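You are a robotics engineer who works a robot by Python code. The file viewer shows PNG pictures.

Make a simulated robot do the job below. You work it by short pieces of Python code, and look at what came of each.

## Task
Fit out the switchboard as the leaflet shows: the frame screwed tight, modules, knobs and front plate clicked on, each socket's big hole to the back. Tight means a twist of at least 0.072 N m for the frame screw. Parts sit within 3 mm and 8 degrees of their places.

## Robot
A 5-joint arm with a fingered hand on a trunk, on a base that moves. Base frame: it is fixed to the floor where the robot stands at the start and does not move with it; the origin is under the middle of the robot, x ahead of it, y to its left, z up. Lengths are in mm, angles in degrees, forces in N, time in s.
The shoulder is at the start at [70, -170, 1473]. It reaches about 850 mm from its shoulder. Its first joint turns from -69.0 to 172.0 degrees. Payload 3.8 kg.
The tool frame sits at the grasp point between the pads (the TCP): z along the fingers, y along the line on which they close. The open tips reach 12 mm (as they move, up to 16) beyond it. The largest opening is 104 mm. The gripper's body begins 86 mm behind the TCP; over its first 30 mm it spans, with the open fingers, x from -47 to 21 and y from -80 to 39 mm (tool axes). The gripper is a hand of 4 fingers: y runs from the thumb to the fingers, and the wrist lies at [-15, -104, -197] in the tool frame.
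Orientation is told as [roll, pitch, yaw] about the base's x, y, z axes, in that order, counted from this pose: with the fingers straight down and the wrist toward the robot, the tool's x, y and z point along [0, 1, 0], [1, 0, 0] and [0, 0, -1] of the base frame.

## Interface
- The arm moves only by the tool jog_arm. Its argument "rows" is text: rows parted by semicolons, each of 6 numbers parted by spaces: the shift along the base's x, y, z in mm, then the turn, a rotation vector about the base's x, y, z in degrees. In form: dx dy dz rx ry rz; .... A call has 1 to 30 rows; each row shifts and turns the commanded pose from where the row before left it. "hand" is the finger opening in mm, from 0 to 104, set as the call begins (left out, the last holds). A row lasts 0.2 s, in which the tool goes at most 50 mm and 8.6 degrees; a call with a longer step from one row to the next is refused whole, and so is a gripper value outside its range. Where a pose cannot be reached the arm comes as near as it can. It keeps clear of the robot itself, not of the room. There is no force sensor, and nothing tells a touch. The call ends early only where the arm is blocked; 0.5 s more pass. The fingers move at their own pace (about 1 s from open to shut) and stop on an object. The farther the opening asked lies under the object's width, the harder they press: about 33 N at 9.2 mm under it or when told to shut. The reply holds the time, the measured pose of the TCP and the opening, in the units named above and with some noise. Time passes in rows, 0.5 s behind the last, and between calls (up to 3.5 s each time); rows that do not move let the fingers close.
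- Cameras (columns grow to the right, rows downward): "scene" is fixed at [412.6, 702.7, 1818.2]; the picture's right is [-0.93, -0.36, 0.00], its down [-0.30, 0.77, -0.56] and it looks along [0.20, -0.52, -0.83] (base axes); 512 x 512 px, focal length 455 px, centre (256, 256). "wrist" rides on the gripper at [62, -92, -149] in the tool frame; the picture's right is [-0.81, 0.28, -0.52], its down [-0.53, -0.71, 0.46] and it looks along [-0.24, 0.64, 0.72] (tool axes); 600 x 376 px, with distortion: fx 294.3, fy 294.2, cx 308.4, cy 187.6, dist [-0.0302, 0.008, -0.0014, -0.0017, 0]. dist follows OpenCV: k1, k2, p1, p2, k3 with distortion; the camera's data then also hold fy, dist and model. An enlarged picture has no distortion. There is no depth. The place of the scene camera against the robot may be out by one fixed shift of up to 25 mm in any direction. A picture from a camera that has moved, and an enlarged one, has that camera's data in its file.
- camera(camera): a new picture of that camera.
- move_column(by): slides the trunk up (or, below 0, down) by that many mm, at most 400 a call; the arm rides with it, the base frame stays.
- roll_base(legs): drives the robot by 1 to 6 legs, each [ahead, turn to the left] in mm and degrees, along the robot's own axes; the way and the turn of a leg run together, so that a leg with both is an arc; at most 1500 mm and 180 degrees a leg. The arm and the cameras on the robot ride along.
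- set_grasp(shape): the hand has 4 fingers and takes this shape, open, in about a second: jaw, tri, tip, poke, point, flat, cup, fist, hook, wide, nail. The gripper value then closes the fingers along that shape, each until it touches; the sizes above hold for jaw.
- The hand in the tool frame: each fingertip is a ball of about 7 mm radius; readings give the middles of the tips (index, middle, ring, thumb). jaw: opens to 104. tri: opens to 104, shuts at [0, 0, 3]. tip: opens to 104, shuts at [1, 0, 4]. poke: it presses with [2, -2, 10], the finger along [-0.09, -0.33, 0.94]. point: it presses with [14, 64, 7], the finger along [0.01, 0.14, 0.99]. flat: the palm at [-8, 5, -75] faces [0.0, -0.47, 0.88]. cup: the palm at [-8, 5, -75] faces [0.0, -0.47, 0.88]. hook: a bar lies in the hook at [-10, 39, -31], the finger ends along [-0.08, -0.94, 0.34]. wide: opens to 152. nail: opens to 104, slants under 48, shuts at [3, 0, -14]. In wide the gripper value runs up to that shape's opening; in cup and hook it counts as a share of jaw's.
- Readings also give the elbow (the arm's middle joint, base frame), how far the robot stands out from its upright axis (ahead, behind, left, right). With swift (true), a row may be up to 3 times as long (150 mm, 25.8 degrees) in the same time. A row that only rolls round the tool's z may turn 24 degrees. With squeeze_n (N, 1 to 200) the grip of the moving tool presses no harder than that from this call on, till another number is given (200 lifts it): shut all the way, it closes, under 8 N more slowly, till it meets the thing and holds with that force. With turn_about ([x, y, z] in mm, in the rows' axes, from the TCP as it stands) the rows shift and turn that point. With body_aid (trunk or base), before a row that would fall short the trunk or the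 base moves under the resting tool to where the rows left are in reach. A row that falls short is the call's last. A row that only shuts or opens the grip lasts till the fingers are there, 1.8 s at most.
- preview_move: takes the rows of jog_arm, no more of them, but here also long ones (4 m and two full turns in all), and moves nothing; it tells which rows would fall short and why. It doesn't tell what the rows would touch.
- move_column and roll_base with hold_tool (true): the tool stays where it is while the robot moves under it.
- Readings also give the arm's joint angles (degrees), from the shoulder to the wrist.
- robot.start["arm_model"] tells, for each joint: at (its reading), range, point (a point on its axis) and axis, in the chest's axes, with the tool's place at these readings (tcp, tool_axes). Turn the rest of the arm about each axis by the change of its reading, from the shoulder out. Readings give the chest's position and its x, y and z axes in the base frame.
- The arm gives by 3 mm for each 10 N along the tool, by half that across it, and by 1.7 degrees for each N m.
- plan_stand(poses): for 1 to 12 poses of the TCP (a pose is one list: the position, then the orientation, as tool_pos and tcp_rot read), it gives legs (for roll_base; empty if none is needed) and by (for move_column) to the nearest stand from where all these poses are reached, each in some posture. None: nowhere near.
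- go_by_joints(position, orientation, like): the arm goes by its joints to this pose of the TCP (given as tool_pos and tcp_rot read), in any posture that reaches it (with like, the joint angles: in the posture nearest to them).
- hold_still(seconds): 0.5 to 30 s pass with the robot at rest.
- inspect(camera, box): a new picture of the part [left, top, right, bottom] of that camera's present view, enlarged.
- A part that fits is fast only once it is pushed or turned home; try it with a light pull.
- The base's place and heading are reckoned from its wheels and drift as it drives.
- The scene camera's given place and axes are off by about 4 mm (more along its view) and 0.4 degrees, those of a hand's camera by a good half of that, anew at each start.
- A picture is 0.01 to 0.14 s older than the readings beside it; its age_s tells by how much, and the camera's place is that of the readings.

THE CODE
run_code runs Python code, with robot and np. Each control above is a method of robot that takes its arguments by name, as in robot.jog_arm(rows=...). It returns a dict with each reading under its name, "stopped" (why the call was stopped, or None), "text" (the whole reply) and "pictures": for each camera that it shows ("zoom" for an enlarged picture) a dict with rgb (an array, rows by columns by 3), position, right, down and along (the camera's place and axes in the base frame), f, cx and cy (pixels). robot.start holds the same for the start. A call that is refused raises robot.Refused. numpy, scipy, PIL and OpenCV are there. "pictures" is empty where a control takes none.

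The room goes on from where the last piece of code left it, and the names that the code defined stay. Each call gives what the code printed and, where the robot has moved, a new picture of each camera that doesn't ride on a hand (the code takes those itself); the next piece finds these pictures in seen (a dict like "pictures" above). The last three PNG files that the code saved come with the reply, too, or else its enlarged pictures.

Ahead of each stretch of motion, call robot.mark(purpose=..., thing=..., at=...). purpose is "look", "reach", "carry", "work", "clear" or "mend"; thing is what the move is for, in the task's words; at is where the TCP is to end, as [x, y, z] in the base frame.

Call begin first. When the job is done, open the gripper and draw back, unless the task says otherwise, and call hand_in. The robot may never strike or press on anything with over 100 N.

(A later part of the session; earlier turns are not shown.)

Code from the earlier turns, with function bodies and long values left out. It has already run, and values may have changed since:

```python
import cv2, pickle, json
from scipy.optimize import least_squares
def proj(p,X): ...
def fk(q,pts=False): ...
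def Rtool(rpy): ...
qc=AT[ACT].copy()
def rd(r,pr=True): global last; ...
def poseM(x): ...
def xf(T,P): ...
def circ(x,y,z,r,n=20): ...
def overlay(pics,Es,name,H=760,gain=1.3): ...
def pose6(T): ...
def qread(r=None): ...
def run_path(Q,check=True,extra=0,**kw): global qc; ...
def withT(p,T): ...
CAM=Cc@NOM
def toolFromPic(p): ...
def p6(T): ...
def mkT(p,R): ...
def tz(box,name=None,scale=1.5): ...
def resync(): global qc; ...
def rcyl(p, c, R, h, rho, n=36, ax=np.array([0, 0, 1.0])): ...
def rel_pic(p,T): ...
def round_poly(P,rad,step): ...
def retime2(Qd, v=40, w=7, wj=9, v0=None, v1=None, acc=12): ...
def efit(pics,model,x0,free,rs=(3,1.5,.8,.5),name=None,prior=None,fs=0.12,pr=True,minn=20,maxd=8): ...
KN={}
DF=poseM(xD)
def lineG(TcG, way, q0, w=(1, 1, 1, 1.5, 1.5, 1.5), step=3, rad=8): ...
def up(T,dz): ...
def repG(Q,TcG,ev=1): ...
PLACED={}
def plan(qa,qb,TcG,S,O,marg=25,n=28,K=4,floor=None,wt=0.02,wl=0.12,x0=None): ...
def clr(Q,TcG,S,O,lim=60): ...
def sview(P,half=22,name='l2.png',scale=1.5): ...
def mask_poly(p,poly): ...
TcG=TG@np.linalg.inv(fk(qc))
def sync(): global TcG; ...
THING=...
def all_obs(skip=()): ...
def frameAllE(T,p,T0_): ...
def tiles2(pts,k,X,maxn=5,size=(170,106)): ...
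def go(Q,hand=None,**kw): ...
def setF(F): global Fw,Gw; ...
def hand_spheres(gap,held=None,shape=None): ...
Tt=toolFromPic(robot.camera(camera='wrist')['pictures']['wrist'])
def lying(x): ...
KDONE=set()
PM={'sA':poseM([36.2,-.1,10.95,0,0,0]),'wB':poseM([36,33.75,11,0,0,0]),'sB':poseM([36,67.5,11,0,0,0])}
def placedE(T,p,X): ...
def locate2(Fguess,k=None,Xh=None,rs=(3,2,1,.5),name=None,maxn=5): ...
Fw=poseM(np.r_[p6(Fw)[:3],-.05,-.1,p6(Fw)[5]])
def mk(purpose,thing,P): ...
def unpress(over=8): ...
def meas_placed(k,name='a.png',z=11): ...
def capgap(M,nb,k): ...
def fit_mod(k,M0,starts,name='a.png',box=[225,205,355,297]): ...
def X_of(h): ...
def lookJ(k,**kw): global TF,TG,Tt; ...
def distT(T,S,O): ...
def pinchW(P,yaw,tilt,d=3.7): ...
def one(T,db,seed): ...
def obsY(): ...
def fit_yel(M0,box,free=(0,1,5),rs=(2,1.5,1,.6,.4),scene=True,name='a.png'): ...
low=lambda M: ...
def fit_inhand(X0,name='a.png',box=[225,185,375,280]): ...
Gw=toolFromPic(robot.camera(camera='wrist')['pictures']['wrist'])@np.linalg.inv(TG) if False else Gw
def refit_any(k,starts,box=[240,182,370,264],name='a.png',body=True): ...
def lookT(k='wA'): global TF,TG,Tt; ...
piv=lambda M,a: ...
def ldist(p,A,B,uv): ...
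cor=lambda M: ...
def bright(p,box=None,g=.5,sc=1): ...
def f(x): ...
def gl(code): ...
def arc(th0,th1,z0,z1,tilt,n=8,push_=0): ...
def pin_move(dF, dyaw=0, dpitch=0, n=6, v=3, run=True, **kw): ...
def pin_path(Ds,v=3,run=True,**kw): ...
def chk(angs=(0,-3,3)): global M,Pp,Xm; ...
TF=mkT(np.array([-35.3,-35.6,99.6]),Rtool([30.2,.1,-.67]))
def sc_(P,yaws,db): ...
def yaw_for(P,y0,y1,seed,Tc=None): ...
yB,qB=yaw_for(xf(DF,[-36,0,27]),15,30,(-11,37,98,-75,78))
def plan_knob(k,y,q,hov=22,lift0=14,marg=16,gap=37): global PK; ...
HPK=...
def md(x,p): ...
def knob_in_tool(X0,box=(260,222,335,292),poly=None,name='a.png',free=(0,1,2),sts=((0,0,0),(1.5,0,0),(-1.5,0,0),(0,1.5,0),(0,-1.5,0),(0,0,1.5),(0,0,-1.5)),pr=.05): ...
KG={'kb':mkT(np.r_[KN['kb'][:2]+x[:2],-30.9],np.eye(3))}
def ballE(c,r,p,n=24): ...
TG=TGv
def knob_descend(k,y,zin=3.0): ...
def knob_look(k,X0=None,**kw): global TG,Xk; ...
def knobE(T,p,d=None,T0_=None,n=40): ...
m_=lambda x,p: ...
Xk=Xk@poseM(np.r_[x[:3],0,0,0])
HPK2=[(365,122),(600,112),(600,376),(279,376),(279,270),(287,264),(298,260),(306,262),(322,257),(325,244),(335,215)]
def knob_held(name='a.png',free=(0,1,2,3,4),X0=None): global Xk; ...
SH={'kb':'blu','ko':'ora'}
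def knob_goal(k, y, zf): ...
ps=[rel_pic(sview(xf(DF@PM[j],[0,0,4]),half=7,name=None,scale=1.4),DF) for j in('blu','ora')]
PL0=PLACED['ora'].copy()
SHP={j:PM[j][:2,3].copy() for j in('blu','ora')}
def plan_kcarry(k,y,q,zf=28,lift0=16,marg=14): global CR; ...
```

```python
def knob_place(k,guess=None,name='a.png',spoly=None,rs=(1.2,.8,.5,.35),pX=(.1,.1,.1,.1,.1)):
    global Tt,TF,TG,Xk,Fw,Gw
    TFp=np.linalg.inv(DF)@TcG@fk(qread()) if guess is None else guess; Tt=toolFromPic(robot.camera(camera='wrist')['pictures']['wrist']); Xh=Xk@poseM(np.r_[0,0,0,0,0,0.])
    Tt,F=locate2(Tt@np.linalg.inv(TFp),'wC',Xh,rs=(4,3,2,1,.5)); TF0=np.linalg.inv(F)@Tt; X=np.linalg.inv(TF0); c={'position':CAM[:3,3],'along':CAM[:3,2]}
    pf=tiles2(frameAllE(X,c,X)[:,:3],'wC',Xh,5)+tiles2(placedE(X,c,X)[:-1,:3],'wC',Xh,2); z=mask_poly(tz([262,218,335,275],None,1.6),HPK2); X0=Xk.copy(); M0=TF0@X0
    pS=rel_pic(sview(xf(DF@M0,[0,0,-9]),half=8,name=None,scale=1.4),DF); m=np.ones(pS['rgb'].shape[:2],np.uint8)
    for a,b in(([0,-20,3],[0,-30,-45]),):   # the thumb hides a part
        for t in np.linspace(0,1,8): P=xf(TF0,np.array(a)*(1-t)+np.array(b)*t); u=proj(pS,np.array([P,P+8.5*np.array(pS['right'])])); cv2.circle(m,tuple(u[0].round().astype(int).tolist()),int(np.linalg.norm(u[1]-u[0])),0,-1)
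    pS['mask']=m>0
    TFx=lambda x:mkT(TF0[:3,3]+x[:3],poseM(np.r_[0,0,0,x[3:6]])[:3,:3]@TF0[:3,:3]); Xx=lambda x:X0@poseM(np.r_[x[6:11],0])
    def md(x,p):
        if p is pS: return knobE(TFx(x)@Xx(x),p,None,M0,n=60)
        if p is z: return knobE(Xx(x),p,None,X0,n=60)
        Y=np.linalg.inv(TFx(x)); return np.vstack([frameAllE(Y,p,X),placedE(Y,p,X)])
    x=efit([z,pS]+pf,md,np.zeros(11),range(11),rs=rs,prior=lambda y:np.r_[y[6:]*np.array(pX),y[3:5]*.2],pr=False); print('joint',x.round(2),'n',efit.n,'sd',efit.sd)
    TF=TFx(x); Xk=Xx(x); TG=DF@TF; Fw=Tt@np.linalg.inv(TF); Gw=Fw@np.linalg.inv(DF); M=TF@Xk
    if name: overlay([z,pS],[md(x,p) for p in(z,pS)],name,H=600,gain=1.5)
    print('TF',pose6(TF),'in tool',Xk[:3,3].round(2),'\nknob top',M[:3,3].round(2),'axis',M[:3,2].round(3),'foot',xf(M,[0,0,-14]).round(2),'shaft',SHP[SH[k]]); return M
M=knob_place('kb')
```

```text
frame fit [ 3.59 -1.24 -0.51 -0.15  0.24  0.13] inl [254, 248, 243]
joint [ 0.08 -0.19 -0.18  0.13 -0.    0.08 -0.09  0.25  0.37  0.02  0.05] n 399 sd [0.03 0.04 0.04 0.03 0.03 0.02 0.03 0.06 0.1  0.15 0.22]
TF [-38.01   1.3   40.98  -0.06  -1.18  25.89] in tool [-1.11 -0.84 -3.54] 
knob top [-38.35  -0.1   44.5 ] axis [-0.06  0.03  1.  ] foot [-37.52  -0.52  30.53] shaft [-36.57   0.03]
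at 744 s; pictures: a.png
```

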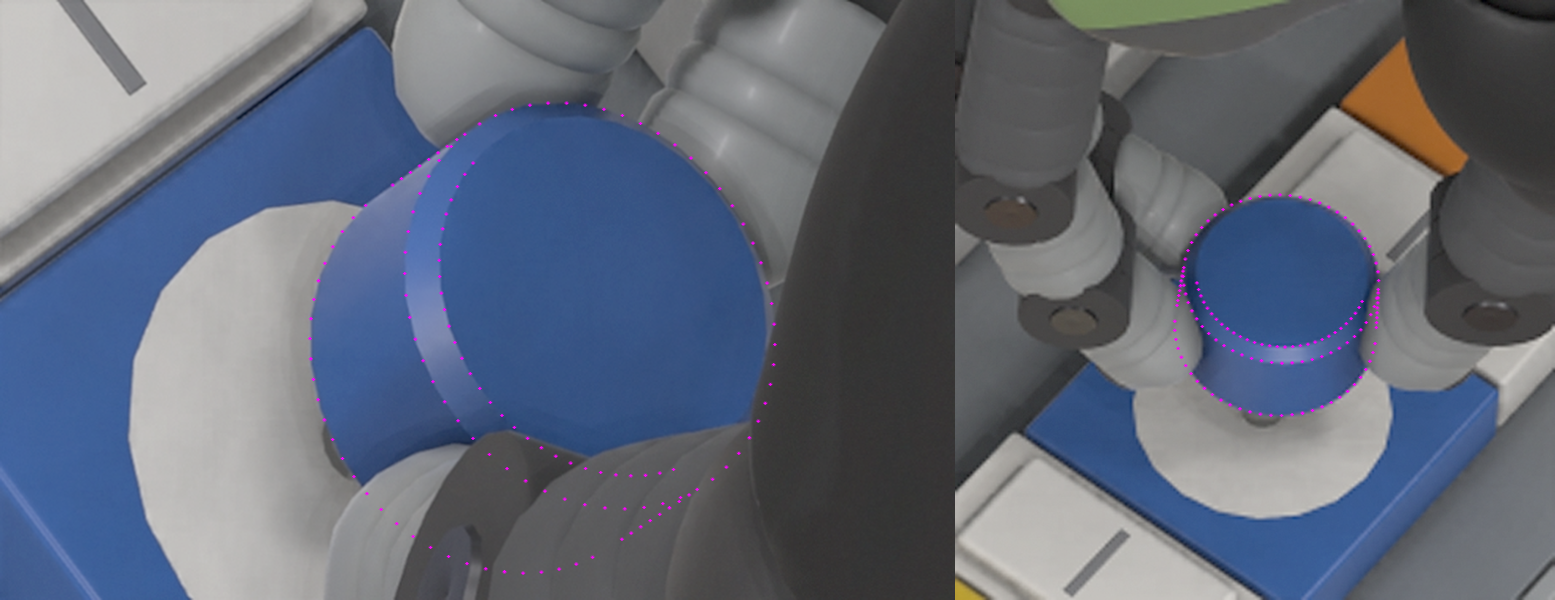

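```python
def knob_to(k,zf,dxy=(0,0),v=5,level=1,run=True,**kw):
    sync(); Fi=np.linalg.inv(DF); A=Fi@TcG@fk(qc)@Xk; Pa=xf(A,[0,0,-14]); Pb=np.r_[SHP[SH[k]]+dxy,zf]; a0=A[:3,2]; a1=a0+(np.array([0,0,1.])-a0)*level; Q=[qc.copy()]; n=10
    for t in np.linspace(0,1,n+1)[1:]:
        s=min(1,t*1.8); P=np.r_[Pa[:2]+(Pb-Pa)[:2]*s,Pa[2]+(Pb[2]-Pa[2])*t]; a=a0+(a1-a0)*s
        def f(q): T=Fi@TcG@fk(q)@Xk; return np.r_[xf(T,[0,0,-14])-P,30*(T[:2,2]-a[:2])]
        Q.append(least_squares(f,Q[-1]).x)
    print('end tool',pose6(Fi@TcG@fk(Q[-1])),Q[-1].round(0))
    if run: run_path(retime2(np.array(Q),v=v,w=3,v0=3,v1=2.5),**kw)
knob_to('kb',22,run=False)
```

```text
end tool [-36.09   1.46  32.51   2.99   1.12  12.33] [ -9.  36.  99. -83.  89.]
at 744 s; pictures: none, as the robot has not moved
```

```python
knob_to('kb',22.3); M=knob_place('kb')
```

```text
end tool [-36.09   1.46  32.81   2.99   1.12  12.21] [ -9.  36.  99. -83.  89.]
t 745.3 tcp [601.4, 124.9, 887.0] [2.9, 1.1, -4.8] gap 18.7 q [ -9.4  36.2  99.2 -83.2  88.8] base [59.0, -124.4, 74.6] chest [59.9, -121.4, 1393.7]  
   cmd [598.65 125.89 887.36   3.07   1.14  -4.71] dq [ 0.06 -0.08 -0.16 -0.14 -0.02]
frame fit [-0.29 -0.46 -0.59 -0.12 -0.04 -0.09] inl [255, 253, 248]
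joint [ 0.01  0.02 -0.01 -0.02 -0.02 -0.   -0.02 -0.06 -0.01  0.06  0.09] n 397 sd [0.03 0.04 0.04 0.02 0.03 0.02 0.03 0.08 0.14 0.15 0.21]
TF [-35.7    1.1   32.51   2.92   1.22  12.12] in tool [-1.17 -0.81 -3.53] 
knob top [-36.14  -0.37  35.99] axis [0. 0. 1.] foot [-36.19  -0.4   21.99] shaft [-36.57   0.03]
at 745 s; pictures: scene, a.png
```

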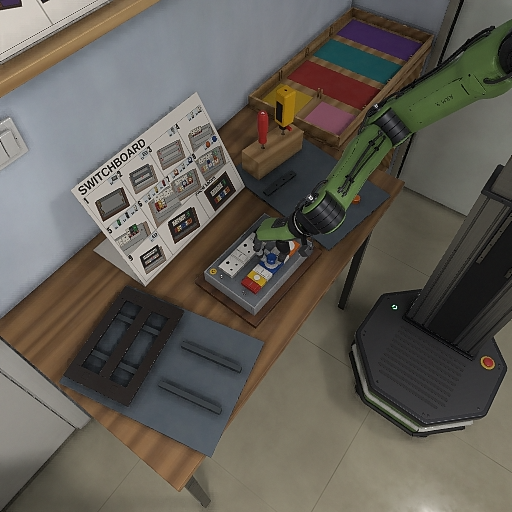

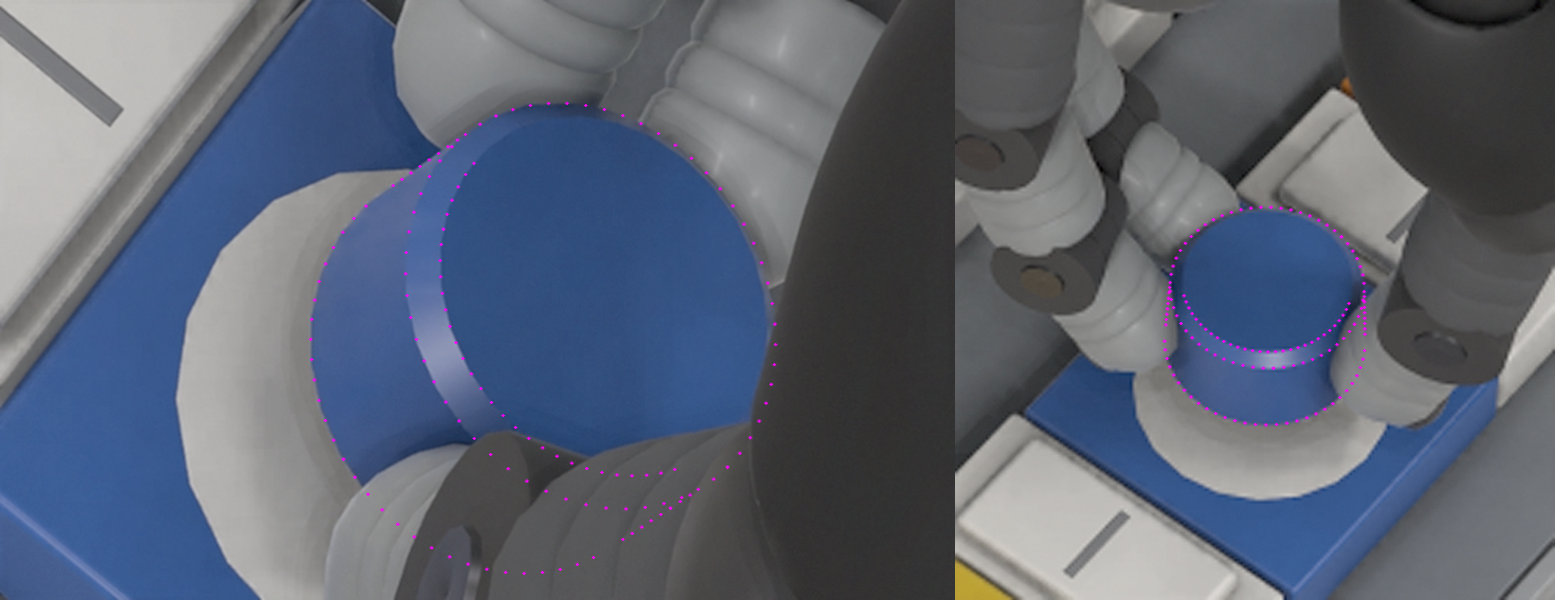

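```python
knob_to('kb',15.5,v=3,level=0); M=knob_place('kb')
```

```text
end tool [-36.16   1.55  26.02   2.93   1.22  14.92] [-10.  36.  98. -80.  87.]
t 747.1 tcp [599.9, 124.9, 880.3] [3.0, 1.3, -2.0] gap 15.1 q [-10.   36.   98.2 -80.1  86.8] base [59.0, -124.4, 74.6] chest [59.8, -121.3, 1393.7]  
   cmd [598.12 125.74 880.01   2.89   1.23  -2.1 ] dq [ 0.08 -0.11 -0.25  0.16 -0.1 ]
frame fit [ 0.18  0.31 -0.1  -0.02  0.06 -0.09] inl [214, 208, 207]
joint [-0.04 -0.02 -0.04  0.   -0.1   0.01  0.26  1.08  1.81 -1.59  2.49] n 297 sd [0.03 0.04 0.04 0.03 0.04 0.03 0.05 0.1  0.17 0.23 0.31]
TF [-36.46   1.37  24.97   2.89   1.14  15.03] in tool [-0.1  -1.36 -5.27] 
knob top [-37.59   0.69  30.25] axis [0.   0.05 1.  ] foot [-37.62  -0.07  16.28] shaft [-36.57   0.03]
at 747 s; pictures: scene, a.png
```

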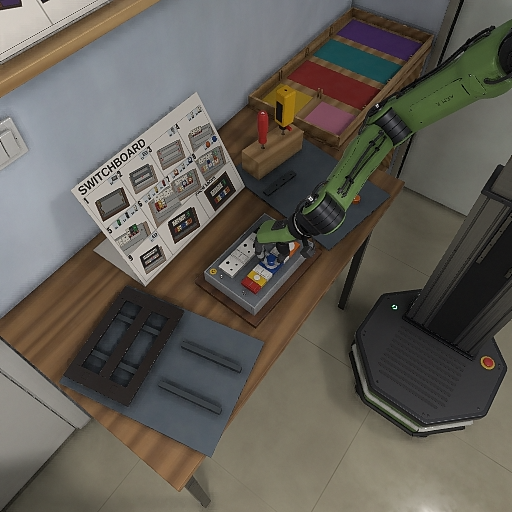

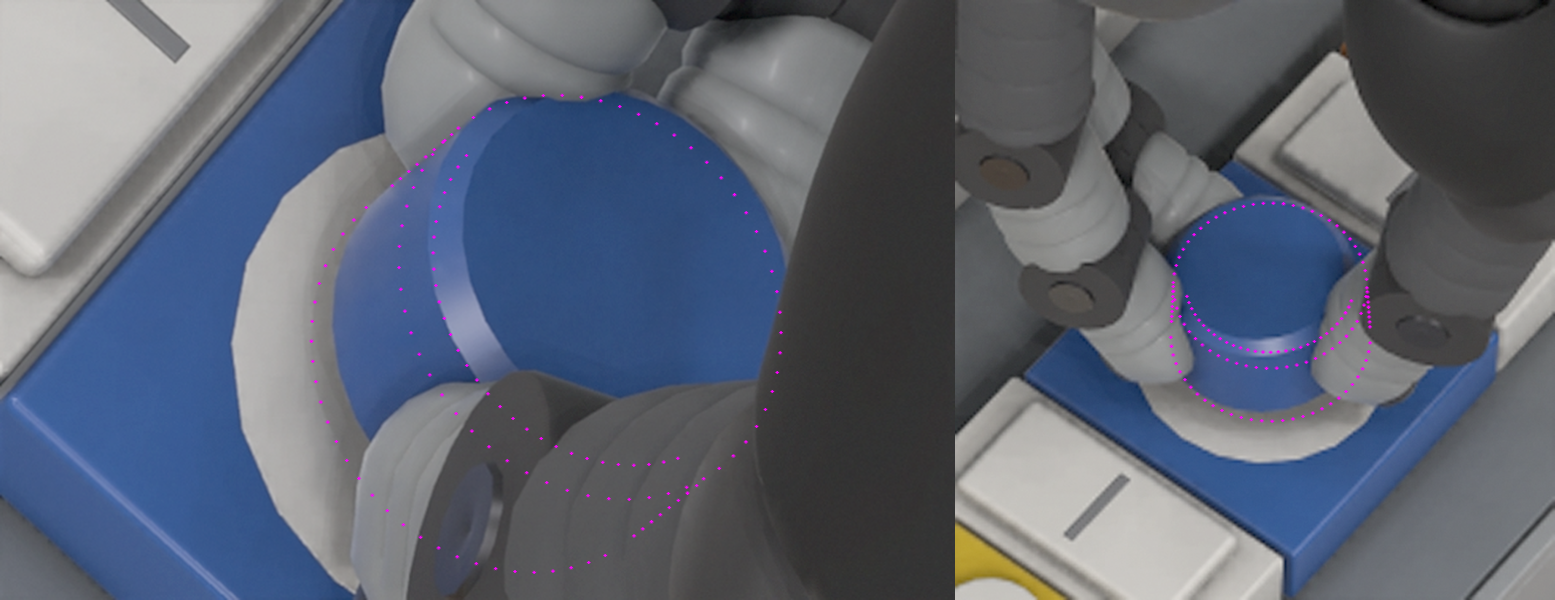

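```python
HPK3=[(365,122),(600,112),(600,376),(281,376),(281,263),(289,256),(299,253),(308,256),(322,254),(325,240),(335,215),(312,228),(303,230),(296,229),(290,222),(290,190)]
HPK2_=HPK2; HPK2=HPK3
Xk0=Xk.copy(); res=[]
for dz in(2,3.5):
    Xk=np.linalg.inv(TF)@mkT(np.array([-36.6,0,30.25+dz]),np.eye(3)); M=knob_place('kb',guess=TF); 
print(last['fingertips'])
```

```text
frame fit [ 0.01  0.02 -0.01 -0.01  0.02 -0.02] inl [234, 234, 233]
joint [-0.01  0.09 -0.01 -0.06 -0.02 -0.03  1.    0.19 -1.82 -2.14  3.27] n 331 sd [0.04 0.04 0.04 0.03 0.04 0.02 0.1  0.05 0.16 0.23 0.27]
TF [-36.5    1.43  24.97   2.83   1.12  15.02] in tool [-1.09  0.41 -5.53] 
knob top [-35.64   0.25  30.43] axis [0.06 0.04 1.  ] foot [-36.43  -0.28  16.46] shaft [-36.57   0.03]
frame fit [-0.02  0.02  0.01 -0.04 -0.   -0.02] inl [242, 240, 237]
joint [-0.08  0.05  0.14 -0.08  0.01 -0.06 -1.18  0.86  0.75 -3.06  0.29] n 304 sd [0.04 0.04 0.06 0.03 0.03 0.02 0.1  0.06 0.19 0.28 0.41]
TF [-36.55   1.45  25.1    2.79   1.14  14.99] in tool [ 0.25 -1.57 -9.5 ] 
knob top [-37.83   0.88  34.63] axis [0.01 0.05 1.  ] foot [-37.91   0.13  20.65] shaft [-36.57   0.03]
[[7.2, 10.8, 3.7], [-8.9, 12.9, 2.4], [-25.6, -4.2, -66.1], [0.7, -13.8, 2.0]]
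at 747 s; pictures: a.png
```

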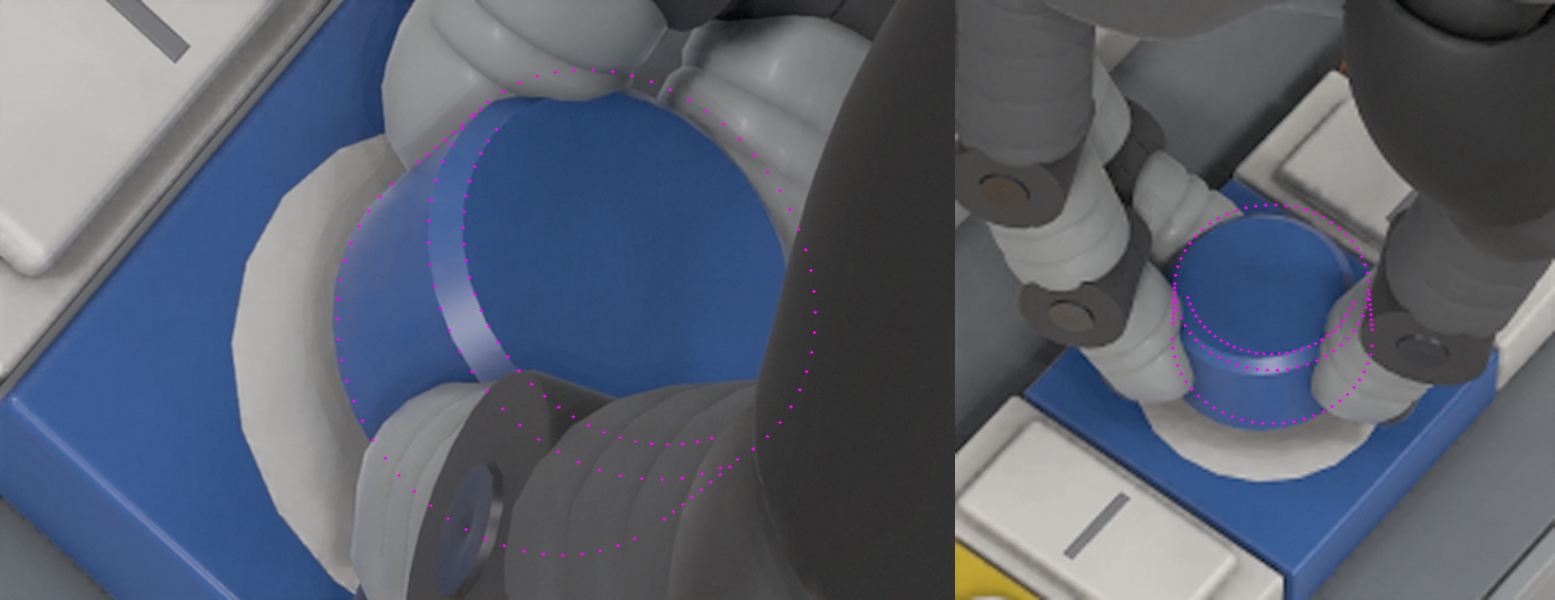

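```python
def fingers_mask(p,Tf,r=8.5):
    m=np.ones(p['rgb'].shape[:2],np.uint8) if 'mask' not in p else p['mask'].astype(np.uint8); tp=np.array(last['fingertips'])
    for i,b in((0,[9,38,-35]),(3,[0,-34,-45])):
        for t in np.linspace(0,1,10): P=xf(Tf,tp[i]*(1-t)+np.array(b)*t); u=proj(p,np.array([P,P+r*np.array(p['right'])])); cv2.circle(m,tuple(u[0].round().astype(int).tolist()),int(np.linalg.norm(u[1]-u[0])),0,-1)
    p['mask']=m>0; return p
def knob_search(k,zs,poly=None,name='a.png',dxy=((0,0),(1,0),(-1,0),(0,1),(0,-1)),pr=.1,fm=True,box=(262,212,335,275)):
    global Xk
    z=withT(mask_poly(tz(list(box),None,1.6),HPK2 if poly is None else poly),TF@CAM); P=np.r_[SHP[SH[k]],np.mean(zs)]; pS=rel_pic(sview(xf(DF,P-[0,0,9]),half=8,name=None,scale=1.4),DF); res=[]
    if fm: fingers_mask(pS,TF)
    for zz in zs:
        for d in dxy:
            M0=mkT(np.r_[SHP[SH[k]]+d,zz],np.eye(3)); m_=lambda x,p:knobE(M0@poseM(x),p,None,M0,n=60)
            try: x=efit([z,pS],m_,np.zeros(6),(0,1,2),rs=(1,.7),pr=False); x=efit([z,pS],m_,x,range(5),rs=(.6,.4,.3),prior=lambda y:y[3:5]*pr,pr=False)
            except RuntimeError: continue
            res.append((efit.n,M0@poseM(x),[m_(x,p) for p in(z,pS)]))
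    res.sort(key=lambda r:-r[0]); M=res[0][1]
    for r in res[:3]: print(r[0],r[1][:3,3].round(2),'axis',r[1][:3,2].round(3),'foot',xf(r[1],[0,0,-14]).round(2))
    overlay([z,pS],res[0][2],name,H=600,gain=1.5); Xk=np.linalg.inv(TF)@M; print('in tool',Xk[:3,3].round(2)); return M
M=knob_search('kb',(30.5,31.5,32.5,33.5))
```

```text
87 [-35.29   0.21  30.04] axis [0.05 0.04 1.  ] foot [-35.94  -0.28  16.06]
84 [-35.28   0.21  30.02] axis [0.04 0.04 1.  ] foot [-35.92  -0.27  16.04]
81 [-35.3    0.2   30.03] axis [0.04 0.04 1.  ] foot [-35.93  -0.29  16.05]
in tool [-1.28  0.8  -5.03]
at 747 s; pictures: a.png
```

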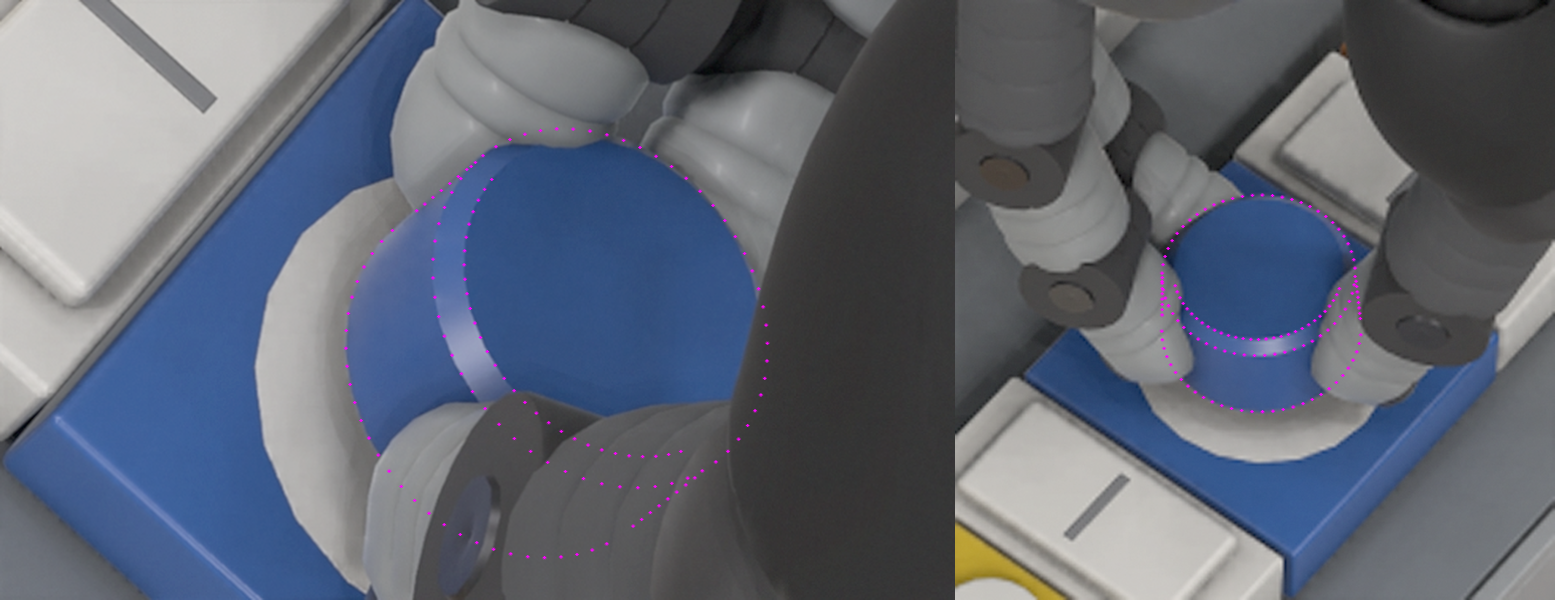

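```python
def tool_path(Ps,axis=(0,0,-1),pt=(0,0,0),step=1.,rad=1.5):
    sync(); Fi=np.linalg.inv(DF); A=Fi@TcG@fk(qc); pt=np.array(pt,float); D=round_poly([xf(A,pt)]+[np.array(P,float) for P in Ps],rad,step); a0=A[:3,2].copy(); a1=a0 if axis is None else np.array(axis,float); Q=[qc.copy()]
    for i,P in enumerate(D[1:]):
        a=a0+(a1-a0)*(i+1)/(len(D)-1)
        def f(q): T=Fi@TcG@fk(q); return np.r_[xf(T,pt)-P,30*(T[:2,2]-a[:2])]
        Q.append(least_squares(f,Q[-1]).x)
    print('end tool',pose6(Fi@TcG@fk(Q[-1])),Q[-1].round(0)); return np.array(Q)
def lookK():
    global Tt,TF,TG
    TFp=np.linalg.inv(DF)@TcG@fk(qread()); Tt=toolFromPic(robot.camera(camera='wrist')['pictures']['wrist']); Tt,F=locate2(Tt@np.linalg.inv(TFp),'wC',np.linalg.inv(TFp)@M,rs=(3.5,2.5,1.5,1,.5)); TF=np.linalg.inv(F)@Tt; TG=DF@TF; setF(F); print('TF',pose6(TF),last['fingertips'])
mk('work',THING['kb'],xf(DF,[*SHP['blu'],30]))
rd(robot.jog_arm(rows='0 0 0 0 0 0',hand=34,squeeze_n=10)); lookK(); M=knob_search('kb',(29.5,30.5,31.5),poly=HPK,dxy=((0,0),(1,0)))
```

```text
t 748.4 tcp [600.2, 124.8, 880.3] [3.0, 1.3, -2.0] gap 34.6 q [-10.   36.1  98.2 -80.   86.8] base [59.0, -124.4, 74.6] chest [59.9, -121.2, 1393.7]  
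frame fit [ 0.72  0.82  0.51  0.03 -0.02 -0.05] inl [257, 231, 222]
TF [-36.23   1.39  24.94   2.94   1.23  15.05] [[8.0, 23.5, 3.3], [-9.3, 23.4, 4.2], [-25.1, -6.6, -56.9], [0.2, -23.5, 2.1]]
176 [-36.01  -0.22  26.19] axis [0. 0. 1.] foot [-36.02  -0.24  12.19]
101 [-35.66  -0.12  30.11] axis [-0.01  0.01  1.  ] foot [-35.53  -0.2   16.11]
101 [-35.87   0.07  32.01] axis [-0.01  0.01  1.  ] foot [-35.66  -0.02  18.01]
in tool [-1.54 -0.23 -1.32]
at 748 s; pictures: scene, a.png
```

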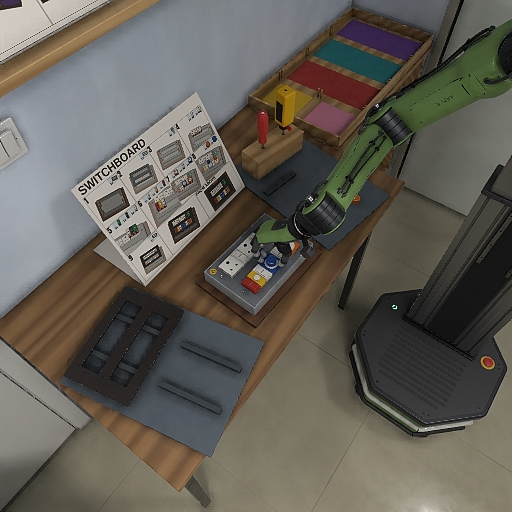

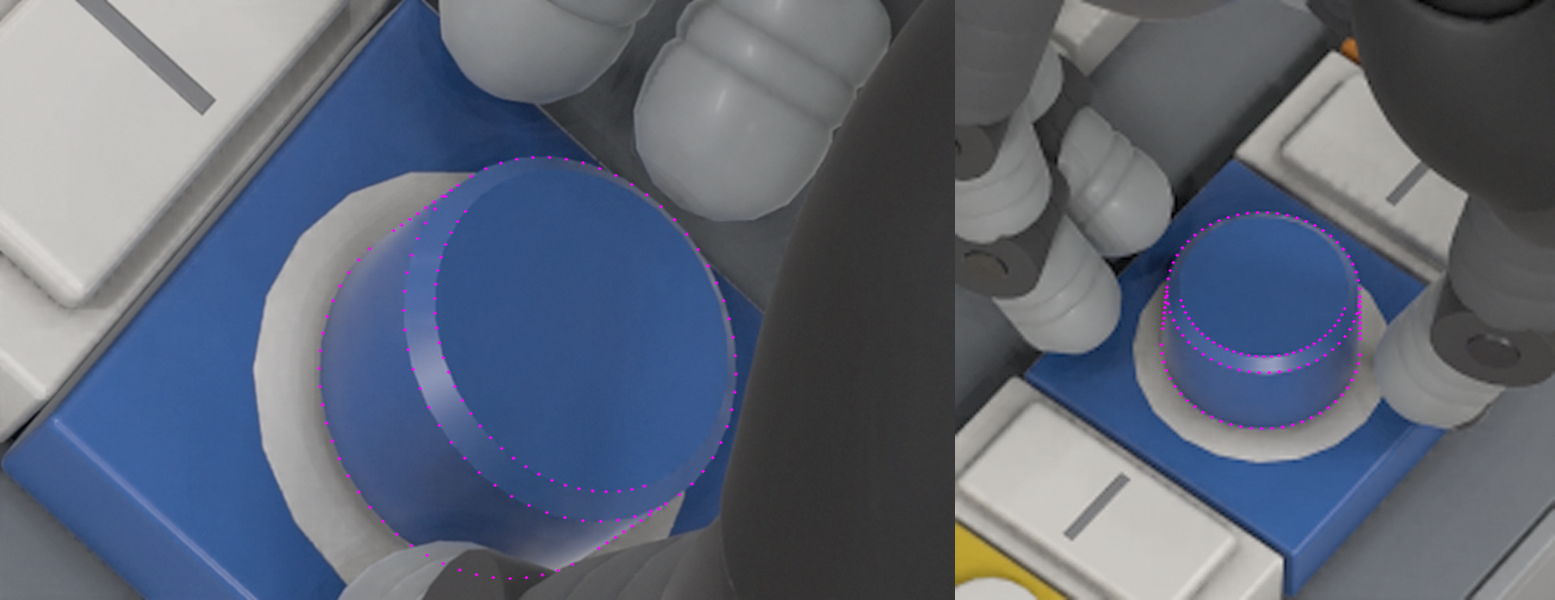

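```python
def knob_top(k):
    C=M[:2,3]; Qd=tool_path([[*C,M[2,3]+13.5]],pt=(0,2,0)); run_path(retime2(Qd,v=7,w=3,v0=4,v1=4)); rd(robot.jog_arm(rows='0 0 0 0 0 0',hand=0,squeeze_n=10)); lookK()
    print('tips',xf(TF,np.array(last['fingertips'])[[0,1,3]]).round(1)-M[:3,3].round(1))
knob_top('kb')
p=sview(xf(DF@M,[0,0,0]),half=10,name='a.png',scale=1.4); z=tz([255,205,345,290],'b.png',1.5)
```

```text
end tool [-37.89  -0.91  39.69  -0.    -0.    20.27] [-11.  37. 101. -82.  82.]
t 749.5 tcp [596.8, 123.9, 894.3] [0.0, -0.1, 3.3] gap 34.9 q [-10.8  37.3 101.5 -81.7  81.5] base [59.0, -124.4, 74.6] chest [59.9, -121.3, 1393.7]  
   cmd [596.71 124.48 894.15  -0.01  -0.02   3.21] dq [-0.02 -0.03  0.    0.09 -0.15]
t 751.0 tcp [597.1, 123.9, 894.1] [0.0, -0.1, 3.3] gap 0.0 q [-10.8  37.3 101.4 -81.6  81.6] base [59.0, -124.4, 74.6] chest [59.9, -121.2, 1393.7]  
frame fit [-0.4  -0.63 -0.69 -0.02  0.01 -0.02] inl [247, 247, 244]
TF [-37.54  -0.21  39.77   0.06   0.    20.38] [[9.2, 4.1, 3.7], [-8.9, 3.9, 3.8], [-26.2, -6.1, -55.0], [-0.5, -5.8, 3.3]]
tips [[-0.9 10.   9.9]
 [ 5.2 -7.   9.8]
 [-6.8 -2.5 10.3]]
at 751 s; pictures: scene, a.png, b.png
```

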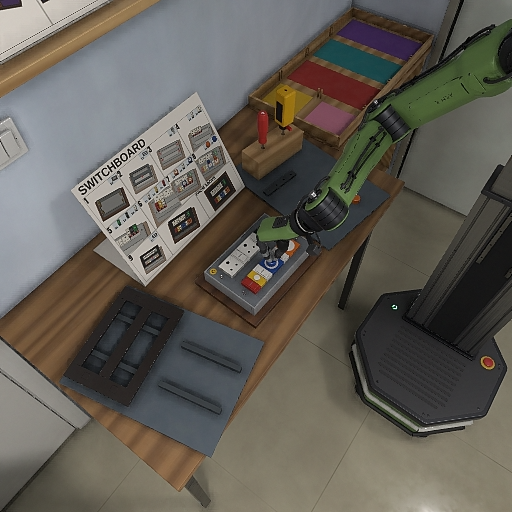

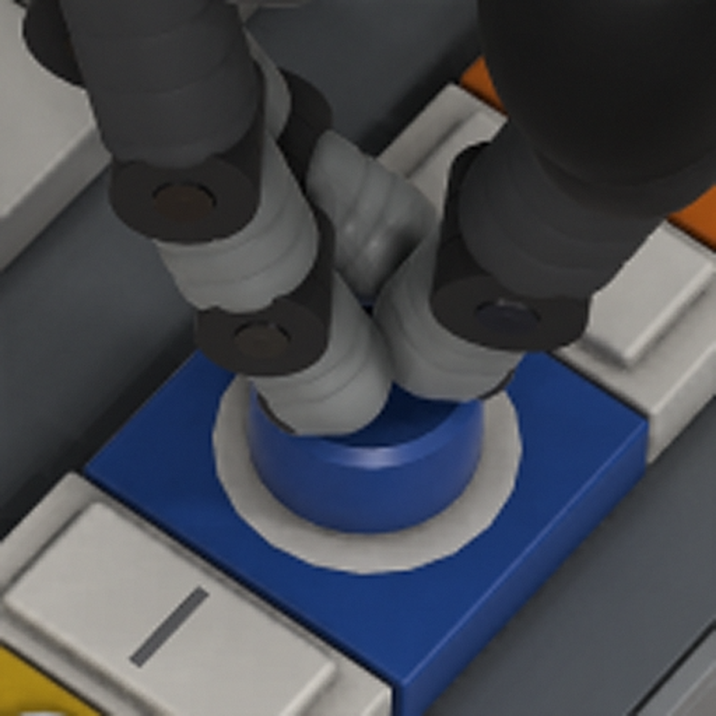

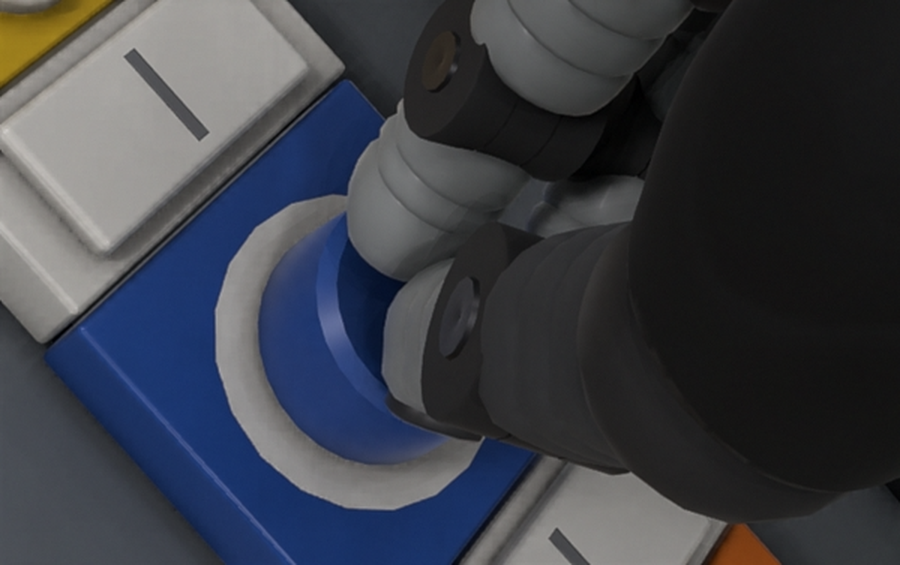

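```python
def knob_press(over=6,zh=25.6):
    tp=xf(TF,np.array(last['fingertips'])[[0,1,3]]); c=(tp[0]+tp[1]+tp[2]*1.3)/3.3; d1=np.r_[M[:2,3]-c[:2],-1]; d2=np.r_[d1[:2]+[.15*over,-.3*over],zh+7-over-c[2]]; print(d1,d2)
    Qd=tool_path([TF[:3,3]+d1,TF[:3,3]+d2],axis=None); run_path(retime2(Qd,v=3.5,w=3,v0=3,v1=2.5)); lookK()
knob_press(); M=knob_search('kb',(25,25.6,26.2),poly=[(365,122),(600,112),(600,376),(292,376),(292,262),(289,240),(289,190)],dxy=((0,0),(.6,0)),box=(255,225,330,290))
```

```text
[ 1.36  0.04 -1.  ] [ 2.26 -1.76 -9.59]
end tool [-35.28  -1.97  30.17   0.06   0.    22.57] [-12.  37. 100. -78.  80.]
t 752.2 tcp [599.7, 123.6, 890.7] [0.4, -0.4, 5.2] gap 0.0 q [-11.6  37.5 100.8 -78.9  80.8] base [59.0, -124.3, 74.6] chest [60.3, -123.2, 1394.8]  
   cmd [599.35 120.63 885.84   0.06  -0.07   5.49] dq [ 0.11  0.21  0.78 -0.71  0.44]
frame fit [ 0.45  1.   -0.84 -0.01  0.08 -0.  ] inl [238, 237, 236]
TF [-36.67  -0.94  35.82   0.39  -0.32  22.31] [[8.5, 2.1, 4.4], [-9.1, 1.9, 3.4], [-25.4, -6.0, -64.7], [-0.1, -3.7, 1.8]]
115 [-36.43  -0.1   25.19] axis [-0.01  0.    1.  ] foot [-36.36  -0.15  11.19]
112 [-36.43  -0.09  25.2 ] axis [-0.  0.  1.] foot [-36.37  -0.15  11.2 ]
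111 [-36.43  -0.1   25.19] axis [-0.  0.  1.] foot [-36.37  -0.15  11.19]
in tool [ 0.61  0.47 10.64]
at 752 s; pictures: scene, a.png
```

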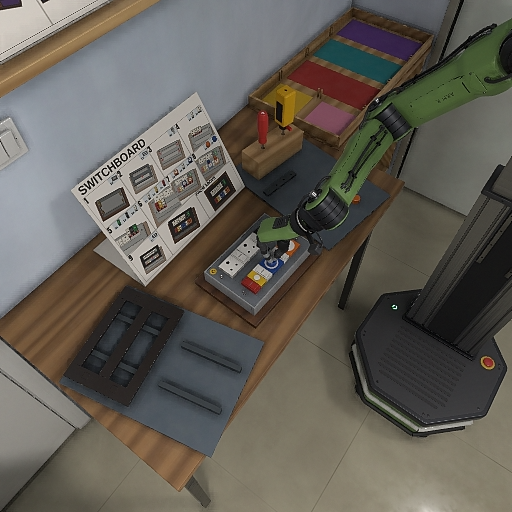

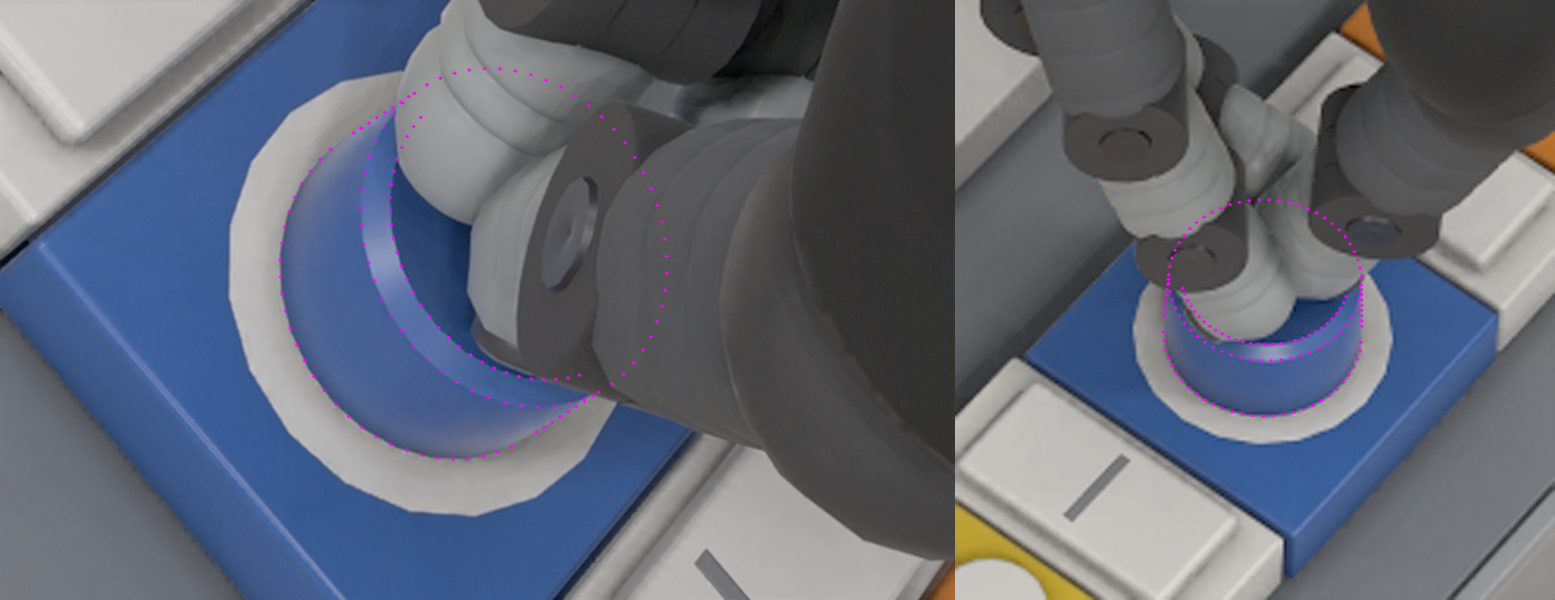

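```python
def knob_pull(k,over=6):
    global M
    Qd=tool_path([TF[:3,3]+[-.15*over,.3*over,over+2.5]],axis=None); run_path(retime2(Qd,v=6,w=3,v0=4,v1=3)); lookK()
    mk('work',THING[k],xf(DF,[*M[:2,3],M[2,3]+4.5])); Qd=tool_path([[*M[:2,3],M[2,3]-.5]],pt=(0,-.5,0)); Qr=retime2(Qd,v=6,w=3,v0=3,v1=3); run_path(np.vstack([[Qr[0]]*3,Qr]),hand=34,squeeze_n=10); lookK()
    M=knob_search(k,(25.2,26.2),poly=HPK,dxy=((0,0),),name='b.png')
knob_pull('kb')
```

```text
end tool [-37.57   0.86  44.32   0.4   -0.31  19.85] [-11.  37. 102. -82.  82.]
t 753.1 tcp [598.9, 124.0, 893.3] [0.3, 0.0, 3.0] gap 0.0 q [-10.9  37.4 101.4 -81.5  82. ] base [59.0, -124.4, 74.6] chest [60.9, -121.3, 1393.8]  
   cmd [598.77 126.43 897.35   0.39  -0.23   2.77] dq [-0.35 -0.09 -0.36  0.66 -0.17]
frame fit [-0.52 -0.43  1.7   0.01 -0.16  0.06] inl [264, 262, 261]
TF [-36.74  -0.91  38.97   0.28   0.    20.08] [[8.5, 2.1, 4.4], [-9.1, 1.9, 3.4], [-24.9, -4.8, -65.1], [-0.1, -3.7, 1.8]]
end tool [-35.98   0.11  24.69  -0.    -0.    25.33] [-12.  37.  99. -76.  78.]
t 755.7 tcp [599.9, 123.7, 879.1] [-0.2, 0.0, 8.3] gap 34.1 q [-11.8  37.   98.8 -75.4  77.9] base [59.0, -124.4, 74.6] chest [60.9, -121.3, 1393.9]  
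   cmd [599.37 124.99 879.55  -0.07  -0.07   8.31] dq [ 0.1  -0.09 -0.4   0.22 -0.18]
frame fit [-0.05 -0.31 -0.73  0.    0.07 -0.05] inl [232, 230, 221]
TF [-35.22   0.23  23.82  -0.16   0.01  25.4 ] [[8.8, 24.5, 4.4], [-8.6, 23.7, 4.6], [-25.6, -8.0, -55.1], [0.3, -24.6, 3.5]]
183 [-36.33  -0.2   25.05] axis [0. 0. 1.] foot [-36.35  -0.22  11.05]
181 [-36.35  -0.19  25.08] axis [0. 0. 1.] foot [-36.36  -0.21  11.08]
in tool [ 0.09 -1.19 -1.23]
at 756 s; pictures: scene, b.png
```

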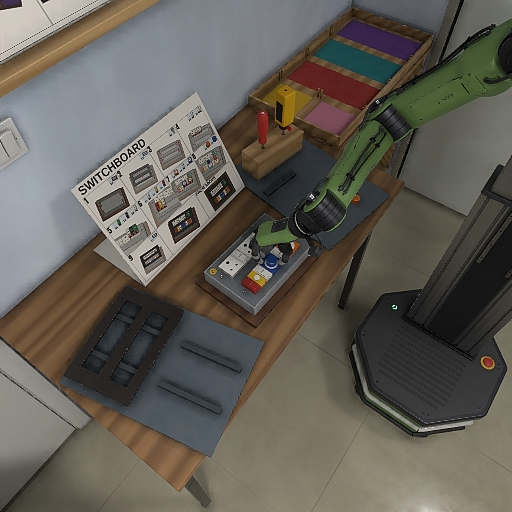

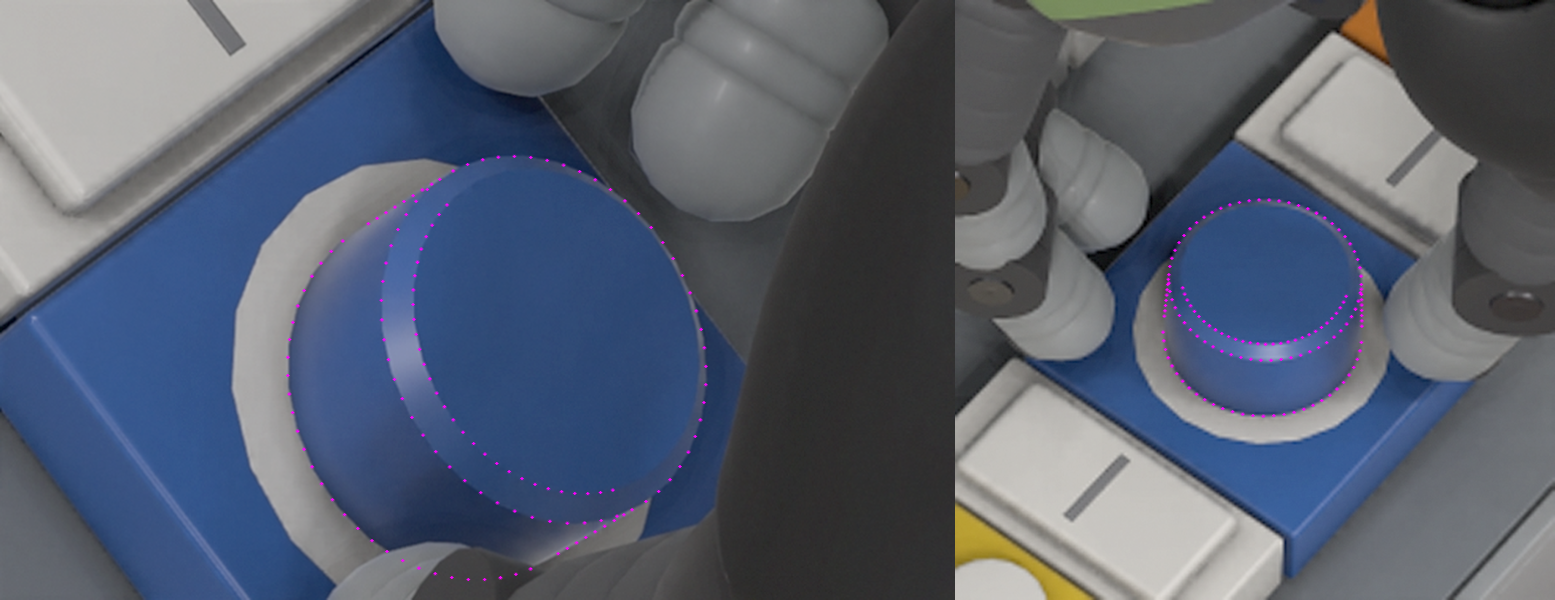

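```python
def knob_tug(k,d=5.5):
    global M
    r=rd(robot.jog_arm(rows='0 0 0 0 0 0',hand=16,squeeze_n=3)); print(r['fingertips'])
    Qd=tool_path([TF[:3,3]+[0,0,d]],axis=None); run_path(retime2(Qd,v=3,w=2,v0=3,v1=2.5)); lookK(); M=knob_search(k,(25.2,27,29),dxy=((0,0),))
knob_tug('kb')
```

```text
t 757.0 tcp [599.5, 123.7, 879.4] [-0.2, 0.0, 8.3] gap 19.5 q [-11.9  37.1  98.9 -75.5  77.9] base [59.0, -124.4, 74.6] chest [60.6, -121.2, 1393.9]  
[[8.1, 16.0, 3.5], [-8.8, 15.5, 4.1], [-25.1, -6.4, -60.1], [-0.3, -19.7, 3.6]]
end tool [-35.22   0.23  29.32  -0.16   0.01  23.55] [-11.  37. 100. -78.  79.]
t 757.8 tcp [599.9, 123.9, 885.1] [-0.1, -0.2, 6.5] gap 18.4 q [-11.5  37.2  99.8 -77.8  79.2] base [59.0, -124.4, 74.6] chest [59.9, -121.6, 1394.9]  
   cmd [599.48 123.5  885.02  -0.32  -0.08   6.5 ] dq [-0.04 -0.03  0.12 -0.07  0.02]
frame fit [-0.41  0.34 -0.84  0.01  0.12 -0.01] inl [242, 240, 235]
TF [-35.49  -0.3   30.28  -0.2   -0.07  23.57] [[7.7, 15.4, 4.4], [-9.0, 14.3, 2.2], [-24.5, -5.8, -60.4], [0.1, -17.9, 2.9]]
114 [-36.28  -0.17  25.04] axis [0. 0. 1.] foot [-36.3   -0.17  11.04]
113 [-36.28  -0.17  25.03] axis [ 0. -0.  1.] foot [-36.29  -0.17  11.03]
61 [-37.15  -0.29  29.04] axis [-0.01 -0.01  1.  ] foot [-37.    -0.18  15.04]
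in tool [ 0.46 -0.69  5.24]
at 758 s; pictures: scene, a.png
```

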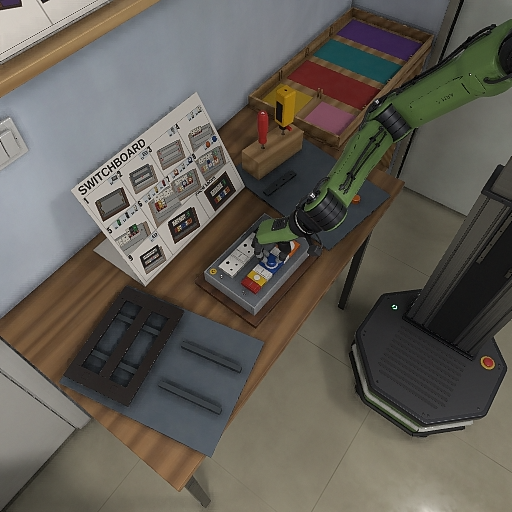

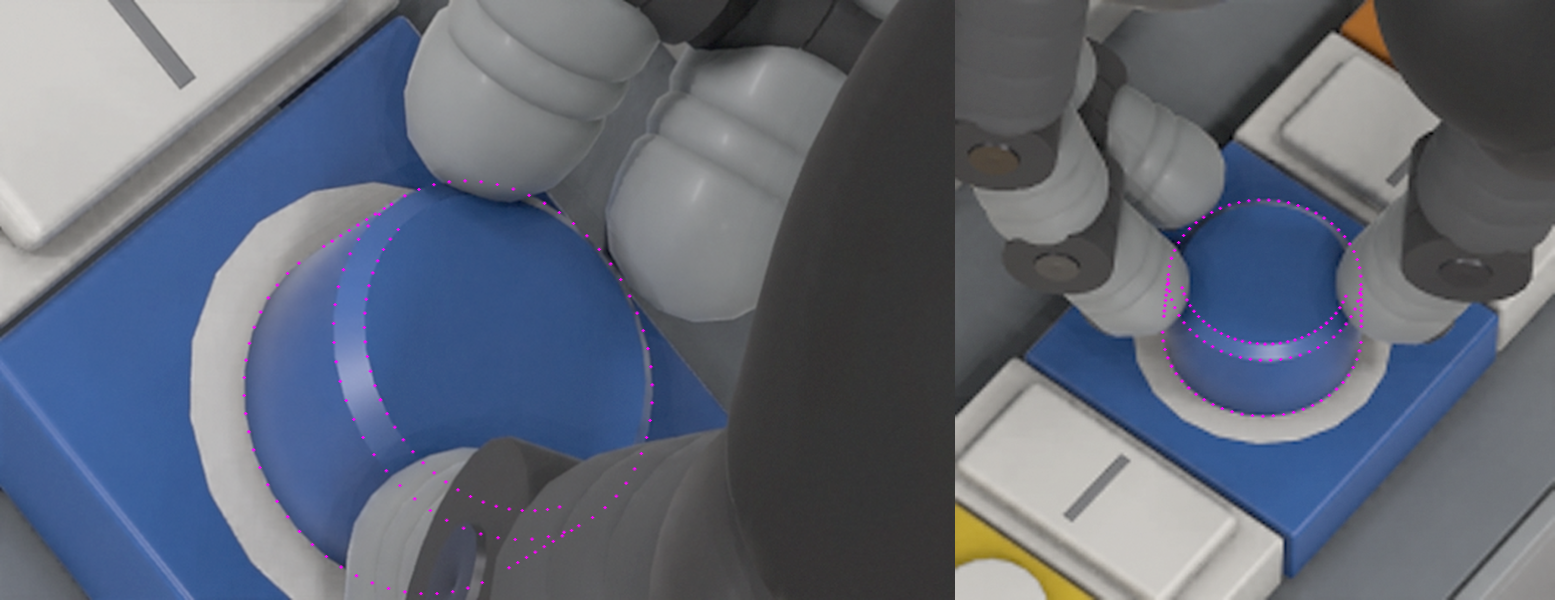

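```python
KPL={'kb':M.copy()}
_all_obs0=all_obs
def all_obs(skip=()):
    O=_all_obs0(skip); O.update({'k'+k:([*(DF@T)[:2,3],18],[13,13,7],0) for k,T in KPL.items() if k not in skip}); return O
po=sview([*KN['ko'][:2],-39],half=7,name=None,scale=1.4); K0=mkT(np.r_[KN['ko'][:2],-31.8],np.eye(3))
try:
    x=efit([po],lambda x,p:knobE(K0@poseM(x),p,None,K0,n=60),np.zeros(6),(0,1),rs=(2,1,.6,.4),name='a.png'); KG['ko']=K0@poseM(x); KN['ko'][:2]=KG['ko'][:2,3]
except RuntimeError as e: print(e); KG['ko']=K0
resync(); yo,qo=yaw_for([*KN['ko'][:2],-34.5],-45,-30,(-50,33,107,-84,147))
plan_knob('ko',yo,qo,lift0=10,marg=20,gap=37)
```

```text
fit [ 0.09 -0.39  0.    0.    0.    0.  ] n 68 inl 67 rms 0.082 sd [0.03 0.03]
yaw -35.49 [-52.8  33.5 110.7 -85.1 146.3] [-0.    0.   -0.01 -0.   -0.    0.  ] margin 13.0
[-12.  38. 102. -80.  80.] [-44.  -4.  40.] [-0.5 -0.6 20.3]
[-19.  42. 110. -86.  91.] [-48. -46.  57.] [ 0.3 -1.9 13.1]
[-27.  43. 115. -91. 102.] [ -57. -103.   50.] [-0.6 -1.6  5.4]
[-34.  42. 116. -92. 112.] [ -66. -162.   28.] [-2.  -0.5 -2.7]
[-39.  40. 116. -91. 120.] [ -74. -201.    9.] [-1.5  0.6 -9.8]
[-42.  40. 116. -90. 127.] [ -78. -227.    4.] [ -0.1   0.9 -15. ]
[-47.  40. 118. -90. 134.] [ -80. -261.    6.] [  0.2  -0.  -19.7]
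[-52.  39. 118. -90. 141.] [ -85. -305.    2.] [  0.1  -0.9 -26.2]
[-55.  36. 116. -88. 149.] [ -96. -350.  -13.] [  0.8  -0.8 -35. ]
[-55.  36. 116. -88. 149.] [ -96. -350.  -13.] [  0.8  -0.8 -35. ]
{'box': 23, 'table': 20, 'psA': 26, 'pyel': 27, 'pwD': 15, 'pblu': 7, 'pwA': 16, 'pora': 18, 'ko': 9, 'kkb': 6}
grasp [ -95.67 -349.67  -34.49   -0.03    0.04  -35.52]
at 758 s; pictures: a.png
```

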